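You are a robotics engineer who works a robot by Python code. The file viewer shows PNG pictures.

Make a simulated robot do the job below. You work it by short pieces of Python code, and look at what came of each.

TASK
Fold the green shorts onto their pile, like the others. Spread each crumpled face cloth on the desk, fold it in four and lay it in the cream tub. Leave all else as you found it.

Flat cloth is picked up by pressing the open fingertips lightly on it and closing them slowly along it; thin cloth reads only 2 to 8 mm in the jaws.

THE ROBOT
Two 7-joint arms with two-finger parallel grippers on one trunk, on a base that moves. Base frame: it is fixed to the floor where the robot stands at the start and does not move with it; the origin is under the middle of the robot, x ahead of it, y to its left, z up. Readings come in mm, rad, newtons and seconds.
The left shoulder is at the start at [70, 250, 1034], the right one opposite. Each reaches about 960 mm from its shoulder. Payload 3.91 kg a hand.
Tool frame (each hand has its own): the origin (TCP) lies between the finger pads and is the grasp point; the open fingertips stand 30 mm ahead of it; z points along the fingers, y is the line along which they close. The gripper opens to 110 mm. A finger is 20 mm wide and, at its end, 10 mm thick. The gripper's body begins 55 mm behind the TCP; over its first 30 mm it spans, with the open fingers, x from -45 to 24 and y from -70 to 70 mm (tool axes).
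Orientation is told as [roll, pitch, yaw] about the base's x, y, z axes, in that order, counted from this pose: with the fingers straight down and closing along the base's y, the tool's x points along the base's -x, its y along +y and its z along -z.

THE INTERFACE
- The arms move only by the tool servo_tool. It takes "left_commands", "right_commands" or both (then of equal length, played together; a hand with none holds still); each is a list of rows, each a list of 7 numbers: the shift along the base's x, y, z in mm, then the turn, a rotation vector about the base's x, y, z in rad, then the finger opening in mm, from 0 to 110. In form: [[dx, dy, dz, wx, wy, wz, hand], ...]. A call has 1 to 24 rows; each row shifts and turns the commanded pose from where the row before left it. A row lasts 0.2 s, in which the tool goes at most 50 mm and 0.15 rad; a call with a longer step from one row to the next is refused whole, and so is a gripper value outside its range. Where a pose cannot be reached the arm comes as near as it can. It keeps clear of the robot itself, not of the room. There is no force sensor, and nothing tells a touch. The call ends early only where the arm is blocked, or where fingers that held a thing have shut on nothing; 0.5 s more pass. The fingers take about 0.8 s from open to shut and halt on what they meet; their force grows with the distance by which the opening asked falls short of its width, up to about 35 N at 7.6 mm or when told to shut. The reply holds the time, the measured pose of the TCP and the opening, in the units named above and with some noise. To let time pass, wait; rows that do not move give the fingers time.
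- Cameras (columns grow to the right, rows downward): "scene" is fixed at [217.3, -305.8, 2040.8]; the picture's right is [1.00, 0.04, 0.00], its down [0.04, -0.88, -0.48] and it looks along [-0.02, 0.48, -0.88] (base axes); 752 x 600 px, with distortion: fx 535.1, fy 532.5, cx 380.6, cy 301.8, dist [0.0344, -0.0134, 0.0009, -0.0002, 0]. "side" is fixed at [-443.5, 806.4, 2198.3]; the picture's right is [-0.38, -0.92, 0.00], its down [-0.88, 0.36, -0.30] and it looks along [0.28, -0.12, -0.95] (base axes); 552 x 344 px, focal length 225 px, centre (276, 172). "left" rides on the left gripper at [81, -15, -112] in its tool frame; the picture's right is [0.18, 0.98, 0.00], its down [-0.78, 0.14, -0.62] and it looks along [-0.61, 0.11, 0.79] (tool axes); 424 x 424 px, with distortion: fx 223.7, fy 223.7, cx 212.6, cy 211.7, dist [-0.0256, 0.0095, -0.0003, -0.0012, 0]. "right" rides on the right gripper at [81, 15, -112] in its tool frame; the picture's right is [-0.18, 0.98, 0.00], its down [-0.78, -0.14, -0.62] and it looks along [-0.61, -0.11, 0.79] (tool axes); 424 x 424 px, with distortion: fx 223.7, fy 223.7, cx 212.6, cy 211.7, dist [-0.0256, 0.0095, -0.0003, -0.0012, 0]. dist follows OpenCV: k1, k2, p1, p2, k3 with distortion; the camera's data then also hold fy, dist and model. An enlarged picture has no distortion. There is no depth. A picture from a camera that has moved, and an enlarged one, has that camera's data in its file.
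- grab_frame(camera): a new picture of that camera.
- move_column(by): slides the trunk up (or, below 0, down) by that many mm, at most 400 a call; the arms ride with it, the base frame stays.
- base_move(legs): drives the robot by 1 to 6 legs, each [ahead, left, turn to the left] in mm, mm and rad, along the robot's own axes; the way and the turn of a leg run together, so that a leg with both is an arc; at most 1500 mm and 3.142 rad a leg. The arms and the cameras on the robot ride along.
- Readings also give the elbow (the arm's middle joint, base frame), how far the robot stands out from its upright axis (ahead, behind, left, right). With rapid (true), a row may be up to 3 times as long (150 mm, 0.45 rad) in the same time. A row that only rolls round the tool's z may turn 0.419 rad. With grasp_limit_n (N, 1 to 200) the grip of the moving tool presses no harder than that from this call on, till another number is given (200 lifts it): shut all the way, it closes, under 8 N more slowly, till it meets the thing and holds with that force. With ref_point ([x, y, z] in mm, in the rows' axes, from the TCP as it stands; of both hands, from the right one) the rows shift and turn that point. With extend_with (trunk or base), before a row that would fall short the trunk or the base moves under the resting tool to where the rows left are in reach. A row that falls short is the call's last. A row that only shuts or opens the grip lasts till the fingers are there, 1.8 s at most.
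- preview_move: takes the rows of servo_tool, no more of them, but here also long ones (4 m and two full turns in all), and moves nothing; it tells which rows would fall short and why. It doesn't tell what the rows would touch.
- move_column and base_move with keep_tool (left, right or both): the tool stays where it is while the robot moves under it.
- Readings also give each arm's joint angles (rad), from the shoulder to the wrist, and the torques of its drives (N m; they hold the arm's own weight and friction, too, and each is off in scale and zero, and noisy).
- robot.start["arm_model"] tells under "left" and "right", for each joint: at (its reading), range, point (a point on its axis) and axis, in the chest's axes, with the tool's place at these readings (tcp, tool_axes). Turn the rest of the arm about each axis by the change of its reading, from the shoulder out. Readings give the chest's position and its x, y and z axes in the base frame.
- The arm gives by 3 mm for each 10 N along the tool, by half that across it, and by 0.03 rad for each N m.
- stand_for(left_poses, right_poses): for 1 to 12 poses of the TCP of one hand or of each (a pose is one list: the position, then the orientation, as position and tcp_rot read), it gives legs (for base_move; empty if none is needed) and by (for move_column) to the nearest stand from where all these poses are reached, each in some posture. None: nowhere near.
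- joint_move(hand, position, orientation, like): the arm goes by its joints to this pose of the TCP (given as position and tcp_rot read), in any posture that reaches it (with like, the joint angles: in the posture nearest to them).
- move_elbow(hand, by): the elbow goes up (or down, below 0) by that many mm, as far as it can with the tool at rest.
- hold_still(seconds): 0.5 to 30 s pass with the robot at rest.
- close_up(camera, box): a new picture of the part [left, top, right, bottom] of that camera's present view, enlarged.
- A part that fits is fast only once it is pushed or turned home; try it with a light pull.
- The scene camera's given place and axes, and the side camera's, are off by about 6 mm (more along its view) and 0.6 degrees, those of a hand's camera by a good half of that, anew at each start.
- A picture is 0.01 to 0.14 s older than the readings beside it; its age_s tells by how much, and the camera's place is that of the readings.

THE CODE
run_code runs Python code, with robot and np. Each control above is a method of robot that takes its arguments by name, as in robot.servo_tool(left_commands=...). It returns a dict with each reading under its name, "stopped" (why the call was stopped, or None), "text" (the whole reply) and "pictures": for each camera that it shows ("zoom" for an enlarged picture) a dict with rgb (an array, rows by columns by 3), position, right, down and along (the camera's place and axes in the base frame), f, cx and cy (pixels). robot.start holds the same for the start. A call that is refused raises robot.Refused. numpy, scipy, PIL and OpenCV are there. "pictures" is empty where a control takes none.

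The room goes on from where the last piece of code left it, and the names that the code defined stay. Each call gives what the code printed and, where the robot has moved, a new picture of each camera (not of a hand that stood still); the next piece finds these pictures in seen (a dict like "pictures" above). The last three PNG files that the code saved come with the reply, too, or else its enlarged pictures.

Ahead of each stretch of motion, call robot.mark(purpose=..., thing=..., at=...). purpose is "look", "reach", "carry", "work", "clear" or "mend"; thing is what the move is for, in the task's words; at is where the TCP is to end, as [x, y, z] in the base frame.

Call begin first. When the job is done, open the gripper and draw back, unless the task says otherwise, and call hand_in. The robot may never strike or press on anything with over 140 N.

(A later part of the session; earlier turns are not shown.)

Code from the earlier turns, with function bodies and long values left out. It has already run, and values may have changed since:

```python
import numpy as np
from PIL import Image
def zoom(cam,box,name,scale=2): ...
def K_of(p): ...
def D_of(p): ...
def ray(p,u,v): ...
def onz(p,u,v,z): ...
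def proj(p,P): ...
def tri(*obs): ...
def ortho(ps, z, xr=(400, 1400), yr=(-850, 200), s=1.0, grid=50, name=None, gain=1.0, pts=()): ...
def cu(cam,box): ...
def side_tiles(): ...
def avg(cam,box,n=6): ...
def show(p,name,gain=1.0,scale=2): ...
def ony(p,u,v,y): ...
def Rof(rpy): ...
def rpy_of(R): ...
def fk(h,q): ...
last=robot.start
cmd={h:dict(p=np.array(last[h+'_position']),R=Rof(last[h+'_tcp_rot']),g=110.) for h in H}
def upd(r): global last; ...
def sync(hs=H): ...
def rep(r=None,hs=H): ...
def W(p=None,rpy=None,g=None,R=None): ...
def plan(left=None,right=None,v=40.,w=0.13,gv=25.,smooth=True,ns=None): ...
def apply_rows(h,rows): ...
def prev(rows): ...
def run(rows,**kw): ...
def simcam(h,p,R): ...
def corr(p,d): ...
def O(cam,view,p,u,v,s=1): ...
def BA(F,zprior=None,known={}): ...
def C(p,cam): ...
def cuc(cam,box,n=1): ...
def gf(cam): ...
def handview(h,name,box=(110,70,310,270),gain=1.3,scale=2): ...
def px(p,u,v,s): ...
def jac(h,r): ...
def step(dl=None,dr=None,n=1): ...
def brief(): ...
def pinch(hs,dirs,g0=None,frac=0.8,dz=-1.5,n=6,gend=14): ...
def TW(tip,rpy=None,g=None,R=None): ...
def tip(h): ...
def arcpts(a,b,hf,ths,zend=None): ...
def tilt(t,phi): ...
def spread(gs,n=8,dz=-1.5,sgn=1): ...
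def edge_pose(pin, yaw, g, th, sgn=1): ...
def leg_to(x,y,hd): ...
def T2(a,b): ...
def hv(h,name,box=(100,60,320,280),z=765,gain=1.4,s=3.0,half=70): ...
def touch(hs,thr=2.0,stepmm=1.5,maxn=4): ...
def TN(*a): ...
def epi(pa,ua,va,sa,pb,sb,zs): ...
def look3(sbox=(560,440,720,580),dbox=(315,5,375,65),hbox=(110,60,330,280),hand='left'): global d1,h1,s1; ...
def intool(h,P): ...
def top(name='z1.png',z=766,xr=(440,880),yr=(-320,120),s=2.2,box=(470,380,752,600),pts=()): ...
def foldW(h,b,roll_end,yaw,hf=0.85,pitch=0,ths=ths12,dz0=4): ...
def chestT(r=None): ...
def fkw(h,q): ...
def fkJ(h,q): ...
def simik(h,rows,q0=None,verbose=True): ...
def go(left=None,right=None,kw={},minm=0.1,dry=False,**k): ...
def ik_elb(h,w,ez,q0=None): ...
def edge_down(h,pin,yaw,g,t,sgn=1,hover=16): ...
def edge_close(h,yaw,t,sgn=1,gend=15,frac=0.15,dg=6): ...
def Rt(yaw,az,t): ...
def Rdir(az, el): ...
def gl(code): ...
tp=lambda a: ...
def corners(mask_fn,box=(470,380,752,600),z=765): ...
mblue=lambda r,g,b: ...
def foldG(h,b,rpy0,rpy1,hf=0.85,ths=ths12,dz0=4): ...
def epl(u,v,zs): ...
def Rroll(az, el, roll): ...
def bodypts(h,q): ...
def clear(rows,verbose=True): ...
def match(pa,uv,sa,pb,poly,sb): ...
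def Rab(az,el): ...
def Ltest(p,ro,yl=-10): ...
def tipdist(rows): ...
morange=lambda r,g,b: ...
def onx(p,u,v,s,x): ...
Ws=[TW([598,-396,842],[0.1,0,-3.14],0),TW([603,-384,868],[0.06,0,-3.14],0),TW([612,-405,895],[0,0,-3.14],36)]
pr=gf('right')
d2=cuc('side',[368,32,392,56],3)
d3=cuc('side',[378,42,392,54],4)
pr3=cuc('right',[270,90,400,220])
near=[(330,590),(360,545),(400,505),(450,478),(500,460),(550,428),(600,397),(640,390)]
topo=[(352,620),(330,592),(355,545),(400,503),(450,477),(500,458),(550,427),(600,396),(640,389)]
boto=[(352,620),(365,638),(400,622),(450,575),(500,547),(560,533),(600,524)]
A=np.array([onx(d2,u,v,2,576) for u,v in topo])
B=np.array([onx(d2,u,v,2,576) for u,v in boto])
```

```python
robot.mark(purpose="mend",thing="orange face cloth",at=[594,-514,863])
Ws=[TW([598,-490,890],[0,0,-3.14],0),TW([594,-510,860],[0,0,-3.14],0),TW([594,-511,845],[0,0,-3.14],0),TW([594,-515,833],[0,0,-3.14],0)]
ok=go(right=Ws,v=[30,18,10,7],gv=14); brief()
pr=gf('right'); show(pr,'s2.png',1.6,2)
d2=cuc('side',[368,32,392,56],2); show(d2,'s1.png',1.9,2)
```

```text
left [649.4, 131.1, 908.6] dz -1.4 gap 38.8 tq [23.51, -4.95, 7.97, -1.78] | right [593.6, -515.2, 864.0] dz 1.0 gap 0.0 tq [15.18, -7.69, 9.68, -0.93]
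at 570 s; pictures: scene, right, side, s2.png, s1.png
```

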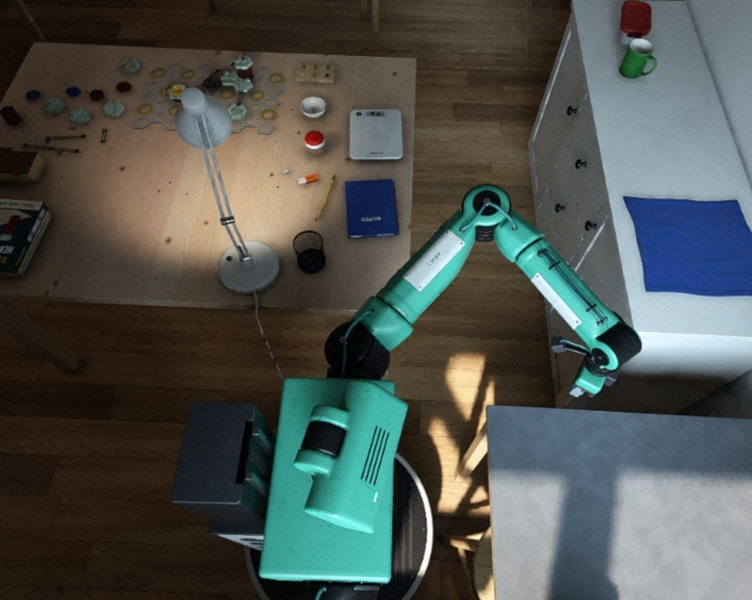

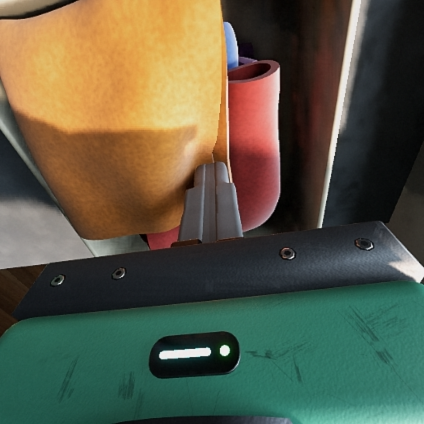

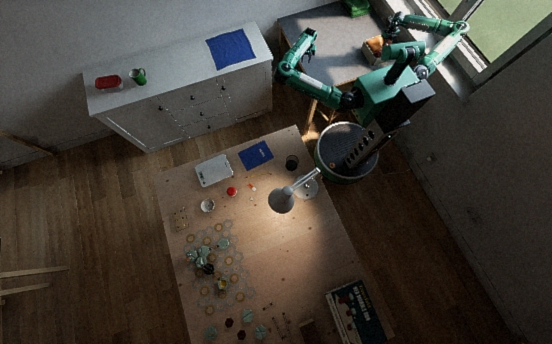

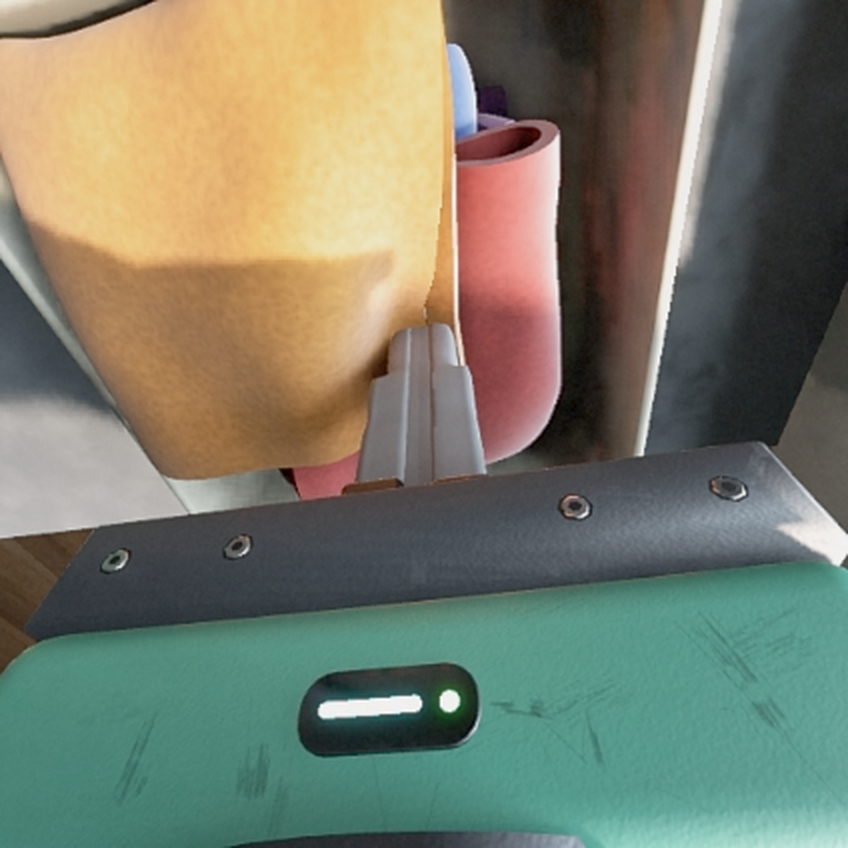

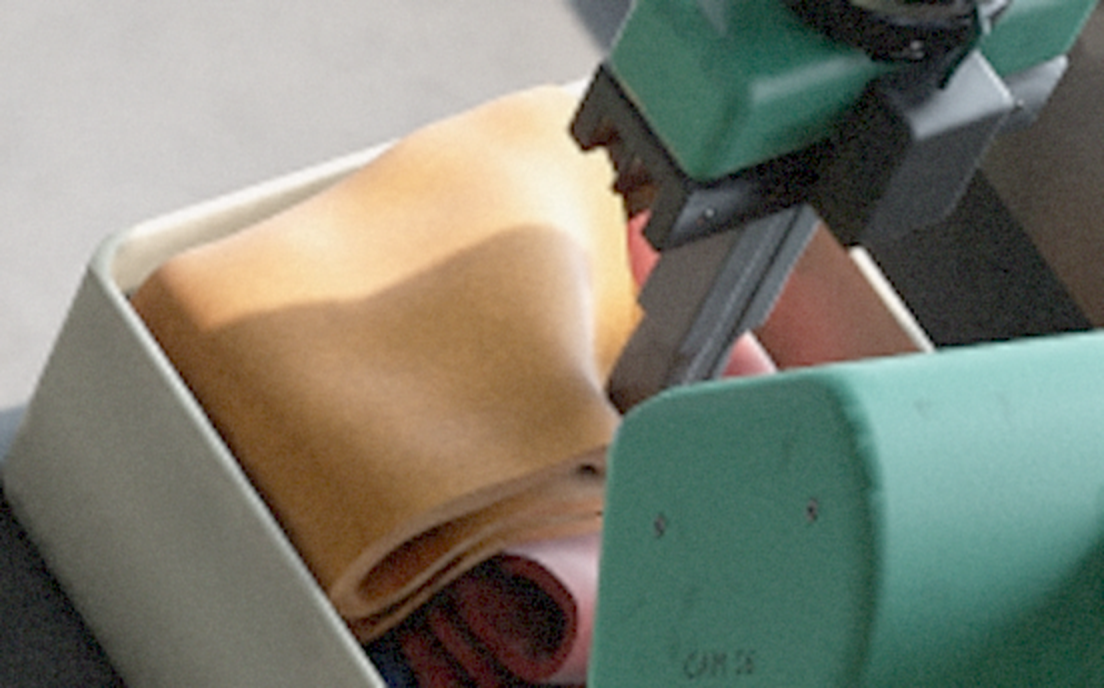

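```python
robot.mark(purpose="mend",thing="orange face cloth",at=[594,-524,861])
ok=go(right=[TW([594,-524,831],[0,0,-3.14],0)],v=4); brief()
pr=gf('right'); show(pr,'s3.png',1.6,2)
robot.mark(purpose="clear",thing="orange face cloth",at=[630,-500,935])
ok=go(right=[TW([594,-524,855],[0,0,-3.14],0),TW([630,-500,905],[0,0,-3.14],60)],v=[12,25],gv=25); brief()
pr=gf('right'); ortho([pr],842,xr=(490,730),yr=(-620,-370),s=3.3,grid=20,name='s2.png',gain=1.5)
d2=cuc('side',[368,32,392,56],3); show(d2,'s1.png',1.9,2)
```

```text
left [649.3, 131.1, 908.7] dz -1.3 gap 38.8 tq [23.92, -4.33, 7.71, -2.13] | right [593.8, -523.4, 862.1] dz 1.1 gap 0.0 tq [14.82, -7.78, 9.53, -0.93]
left [649.4, 131.2, 908.5] dz -1.5 gap 38.8 tq [24.63, -4.76, 8.22, -0.42] | right [629.4, -499.9, 935.9] dz 0.9 gap 59.6 tq [17.16, -8.17, 10.46, -1.56]
at 573 s; pictures: scene, right, side, s3.png, s2.png, s1.png
```

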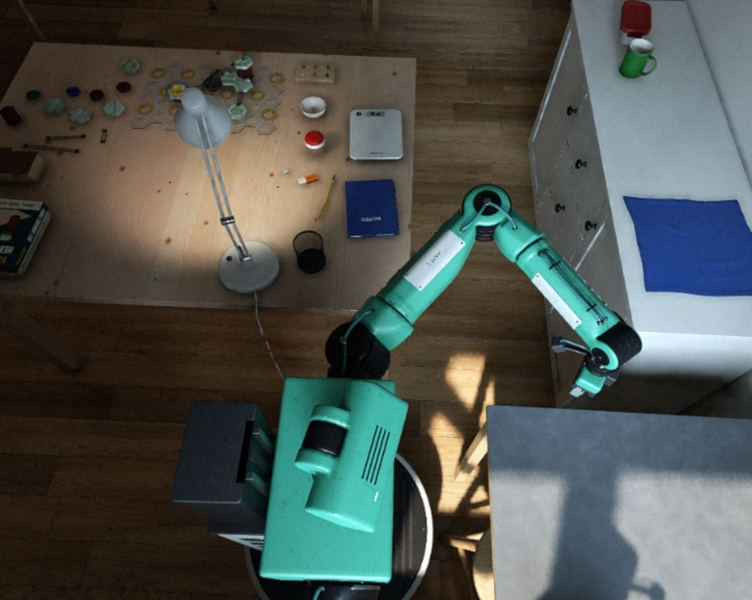

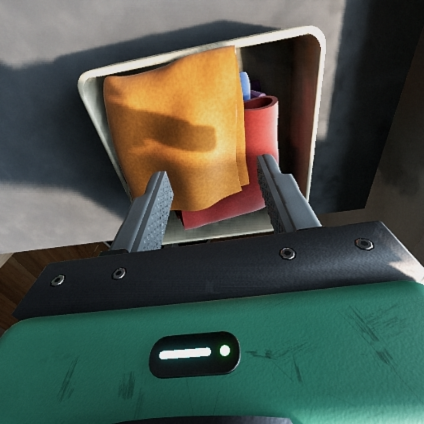

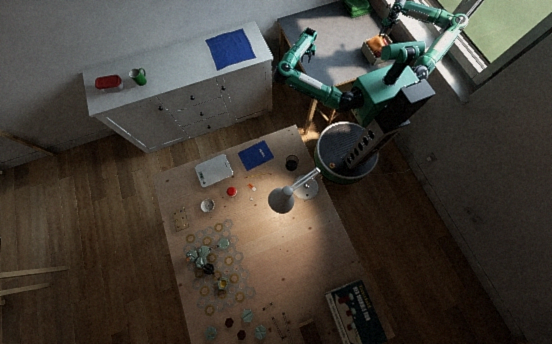

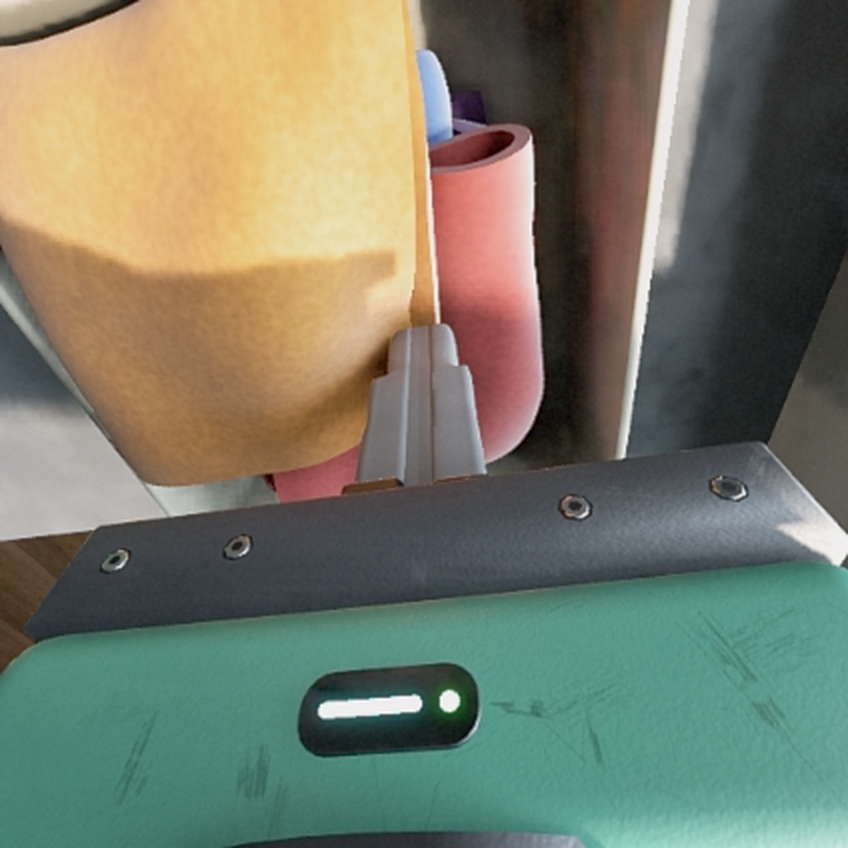

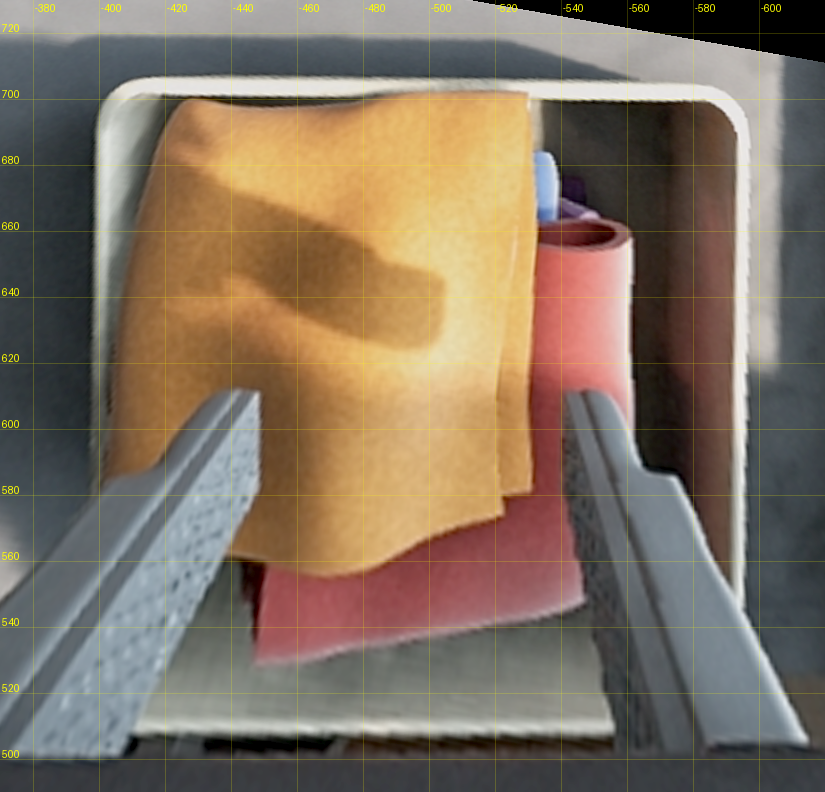

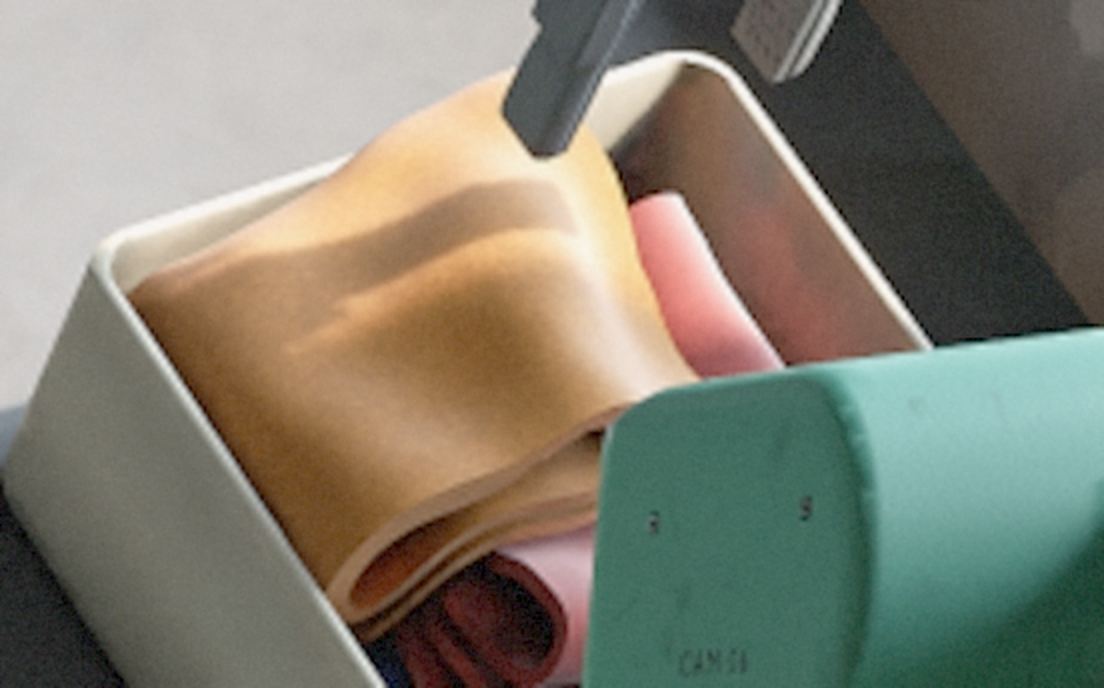

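```python
near=[(330,590),(360,545),(400,508),(450,483),(500,463),(550,435),(600,410),(640,400)]
for uv in [(350,416),(375,420),(400,420),(425,412),(450,397)]: print('near edge',uv,match(pr,uv,2,d2,near,2))
print('shadow pts',TN((pr,430,253,2),(d2,555,182,2)),TN((pr,430,298,2),(d2,577,233,2)))
show(pr,'s1.png',1.5,2)
d4=cuc('side',[325,0,405,70],3); show(d4,'s2.png',1.6,2)
ps=gf('scene'); s0=robot.start['pictures']['scene']['rgb']
im=np.concatenate([s0,ps['rgb']],1); Image.fromarray((255*(im/255.)**(1/1.3)).astype(np.uint8)).save('s3.png')
```

```text
near edge (350, 416) (array([ 575., -450.,  858.]), 0.0, array([527., 448.]))
near edge (375, 420) (array([ 574., -464.,  864.]), 0.0, array([583., 418.]))
near edge (400, 420) (array([ 573., -477.,  865.]), 0.1, array([631., 402.]))
near edge (425, 412) (array([ 575., -488.,  861.]), 3.4, array([640., 400.]))
near edge (450, 397) (array([ 580., -498.,  853.]), 6.9, array([640., 400.]))
shadow pts (array([ 651.9, -505.3,  857.4]), [1.4, 1.4]) (array([ 633.4, -501.6,  858.3]), [2.0, 2.0])
at 573 s; pictures: s1.png, s2.png, s3.png
```

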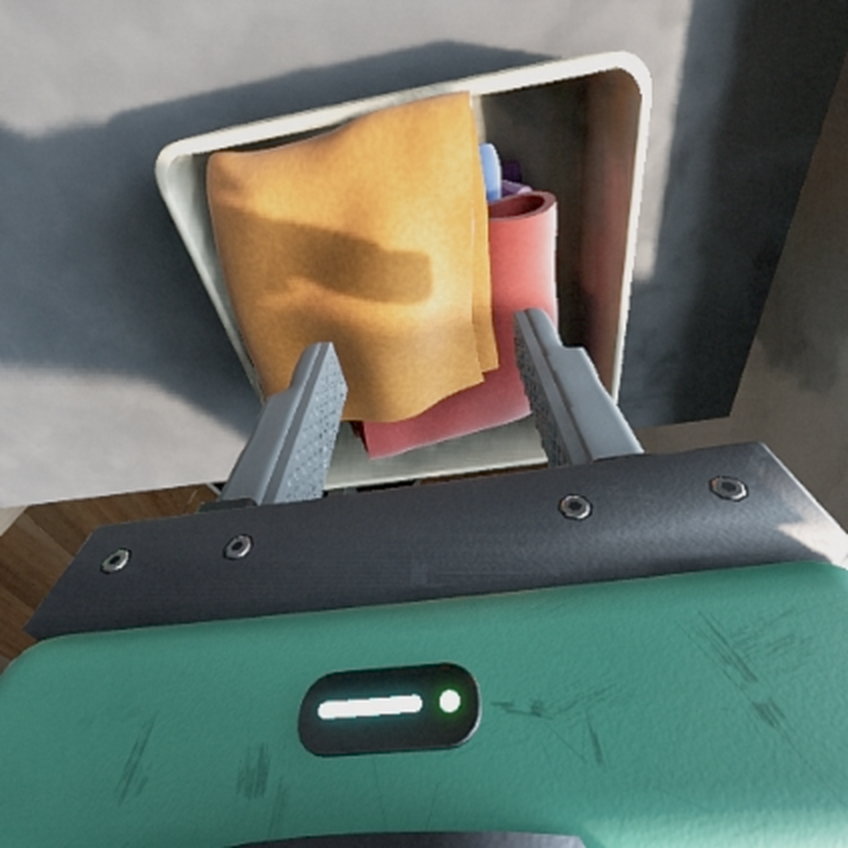

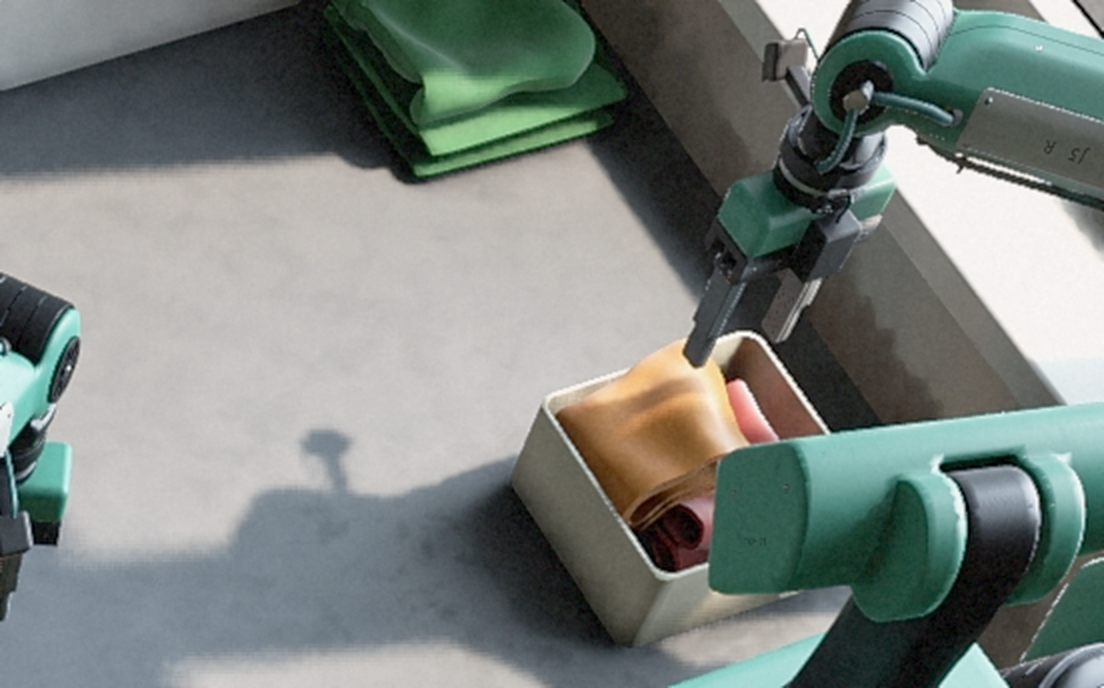

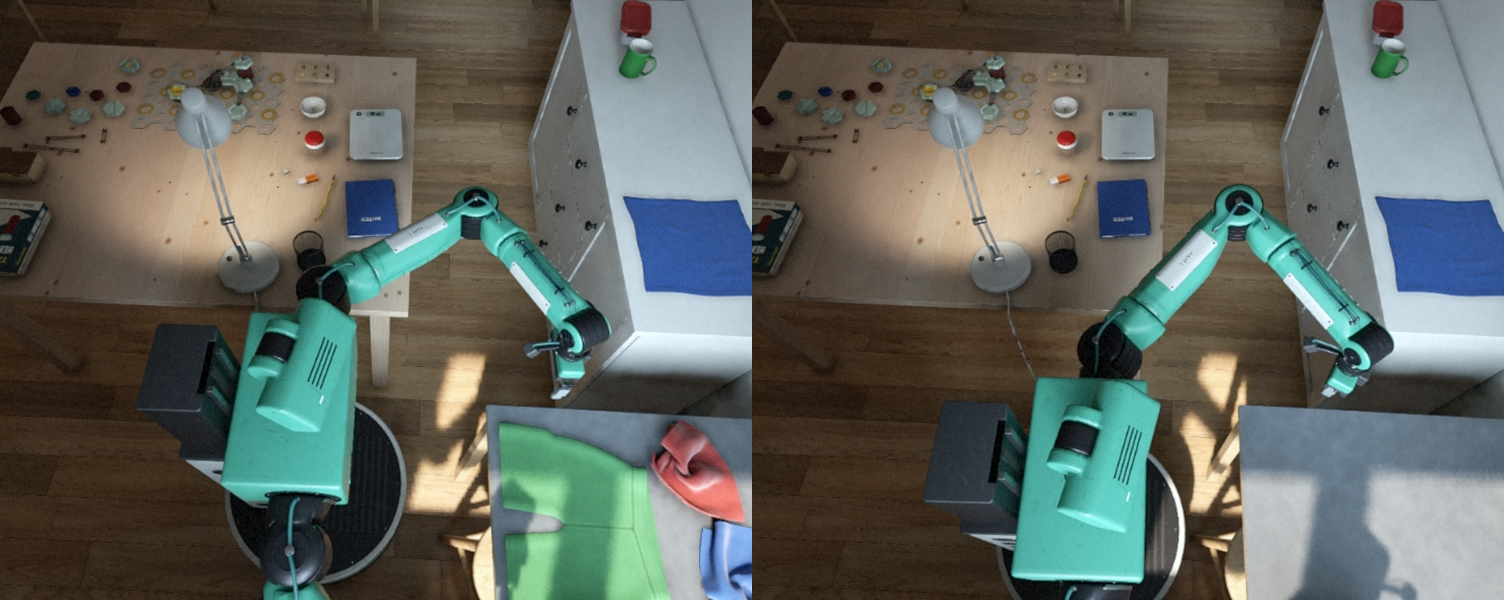

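```python
robot.mark(purpose="clear",thing="orange face cloth",at=[650,-330,1020])
ok=go(left=[W(cmd['left']['p'],R=cmd['left']['R'],g=60),W(cmd['left']['p'],R=cmd['left']['R'],g=80)],right=[TW([635,-470,950],[0,0,-3.1],70),TW([650,-330,990],[0,0,-2.9],80)],v=35); brief()
robot.hold_still(seconds=1.5)
d2=cuc('side',[360,25,400,65],3); show(d2,'s1.png',1.8,2)
d4=cuc('side',[335,0,385,25],3); show(d4,'s2.png',1.8,2)
s0=robot.start['pictures']['side']['rgb']; pn=gf('side')['rgb']
im=np.concatenate([s0[:130,250:450],pn[:130,250:450]],1); Image.fromarray((255*(im/255.)**(1/1.6)).astype(np.uint8)).resize((1400,455),Image.LANCZOS).save('s3.png')
```

```text
left [648.8, 130.5, 909.1] dz -0.9 gap 80.2 tq [23.96, -4.24, 7.73, -1.15] | right [649.5, -329.4, 1021.5] dz 1.5 gap 81.0 tq [21.24, -4.4, 9.83, -3.67]
at 576 s; pictures: scene, right, left, side, s1.png, s2.png, s3.png
```

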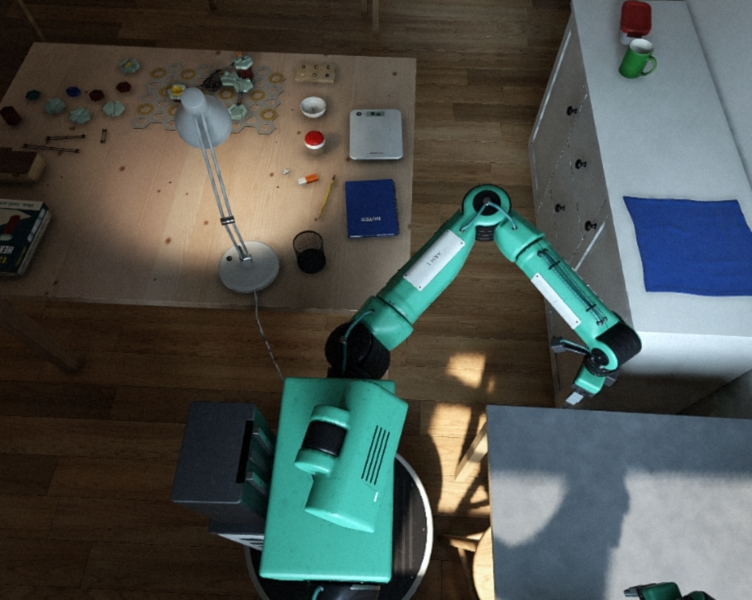

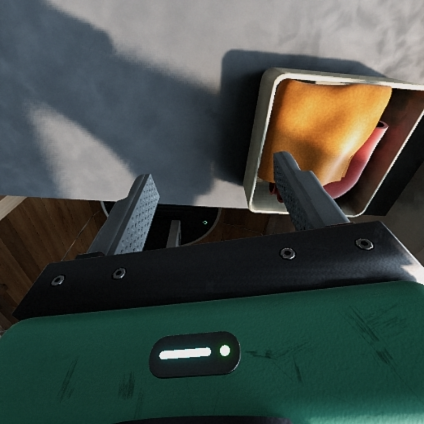

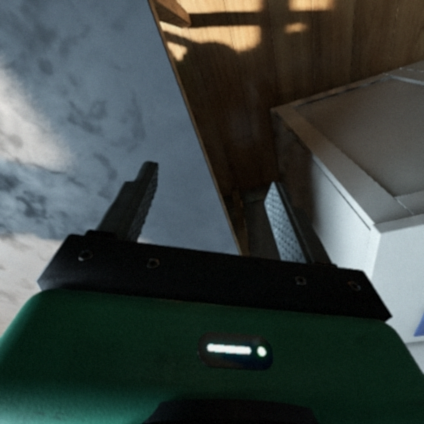

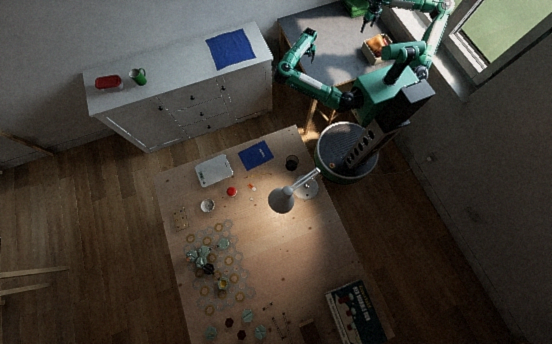

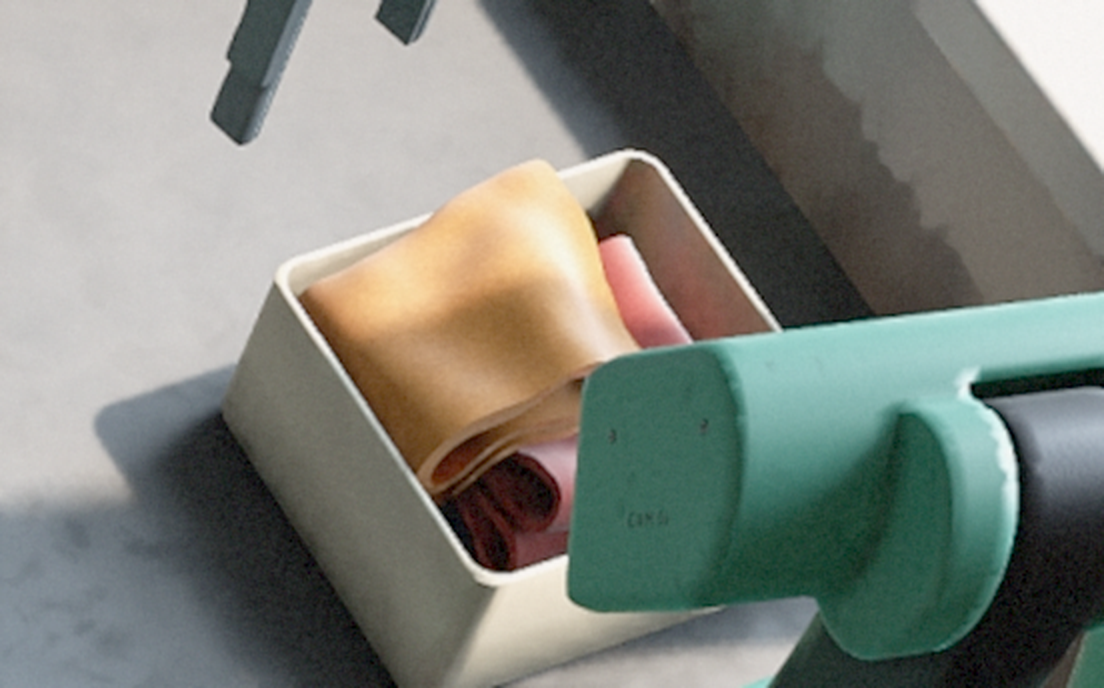

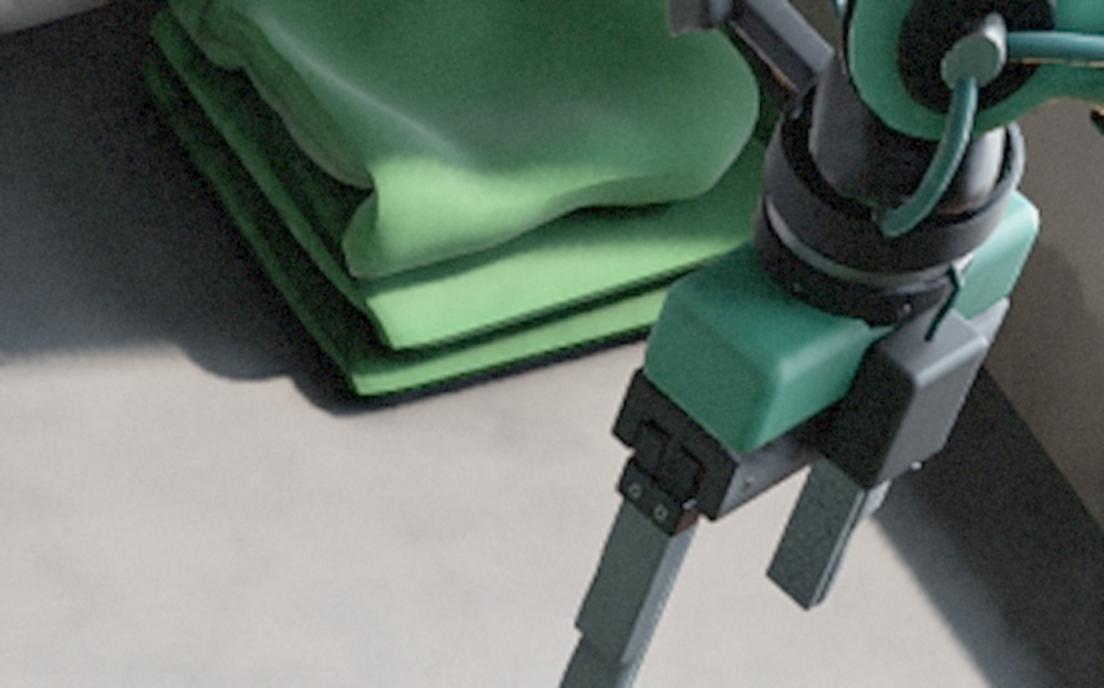

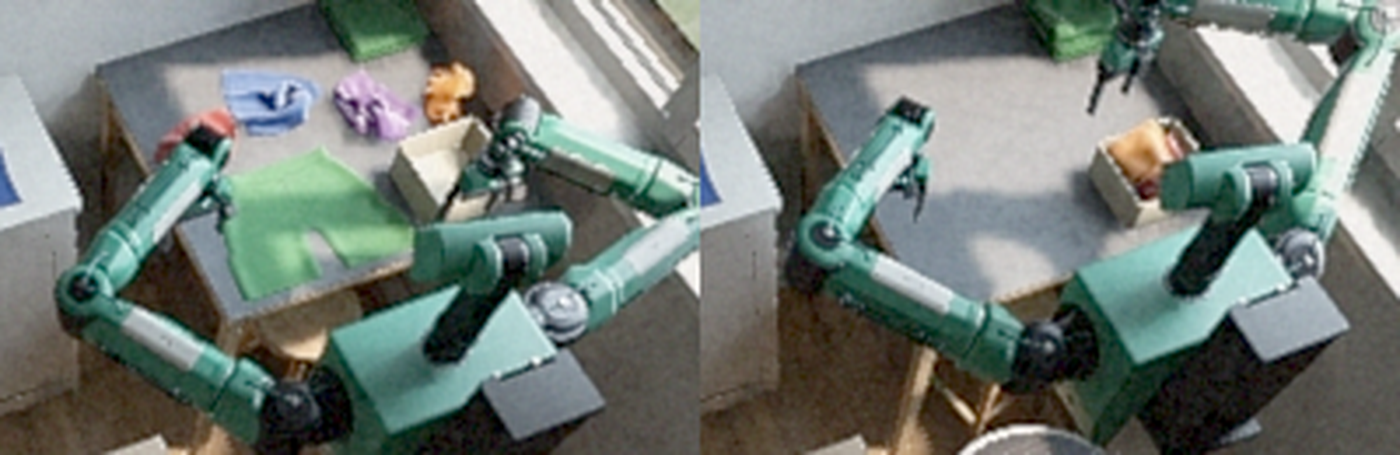

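Request:
hand_in()

```text
Handed in.
```

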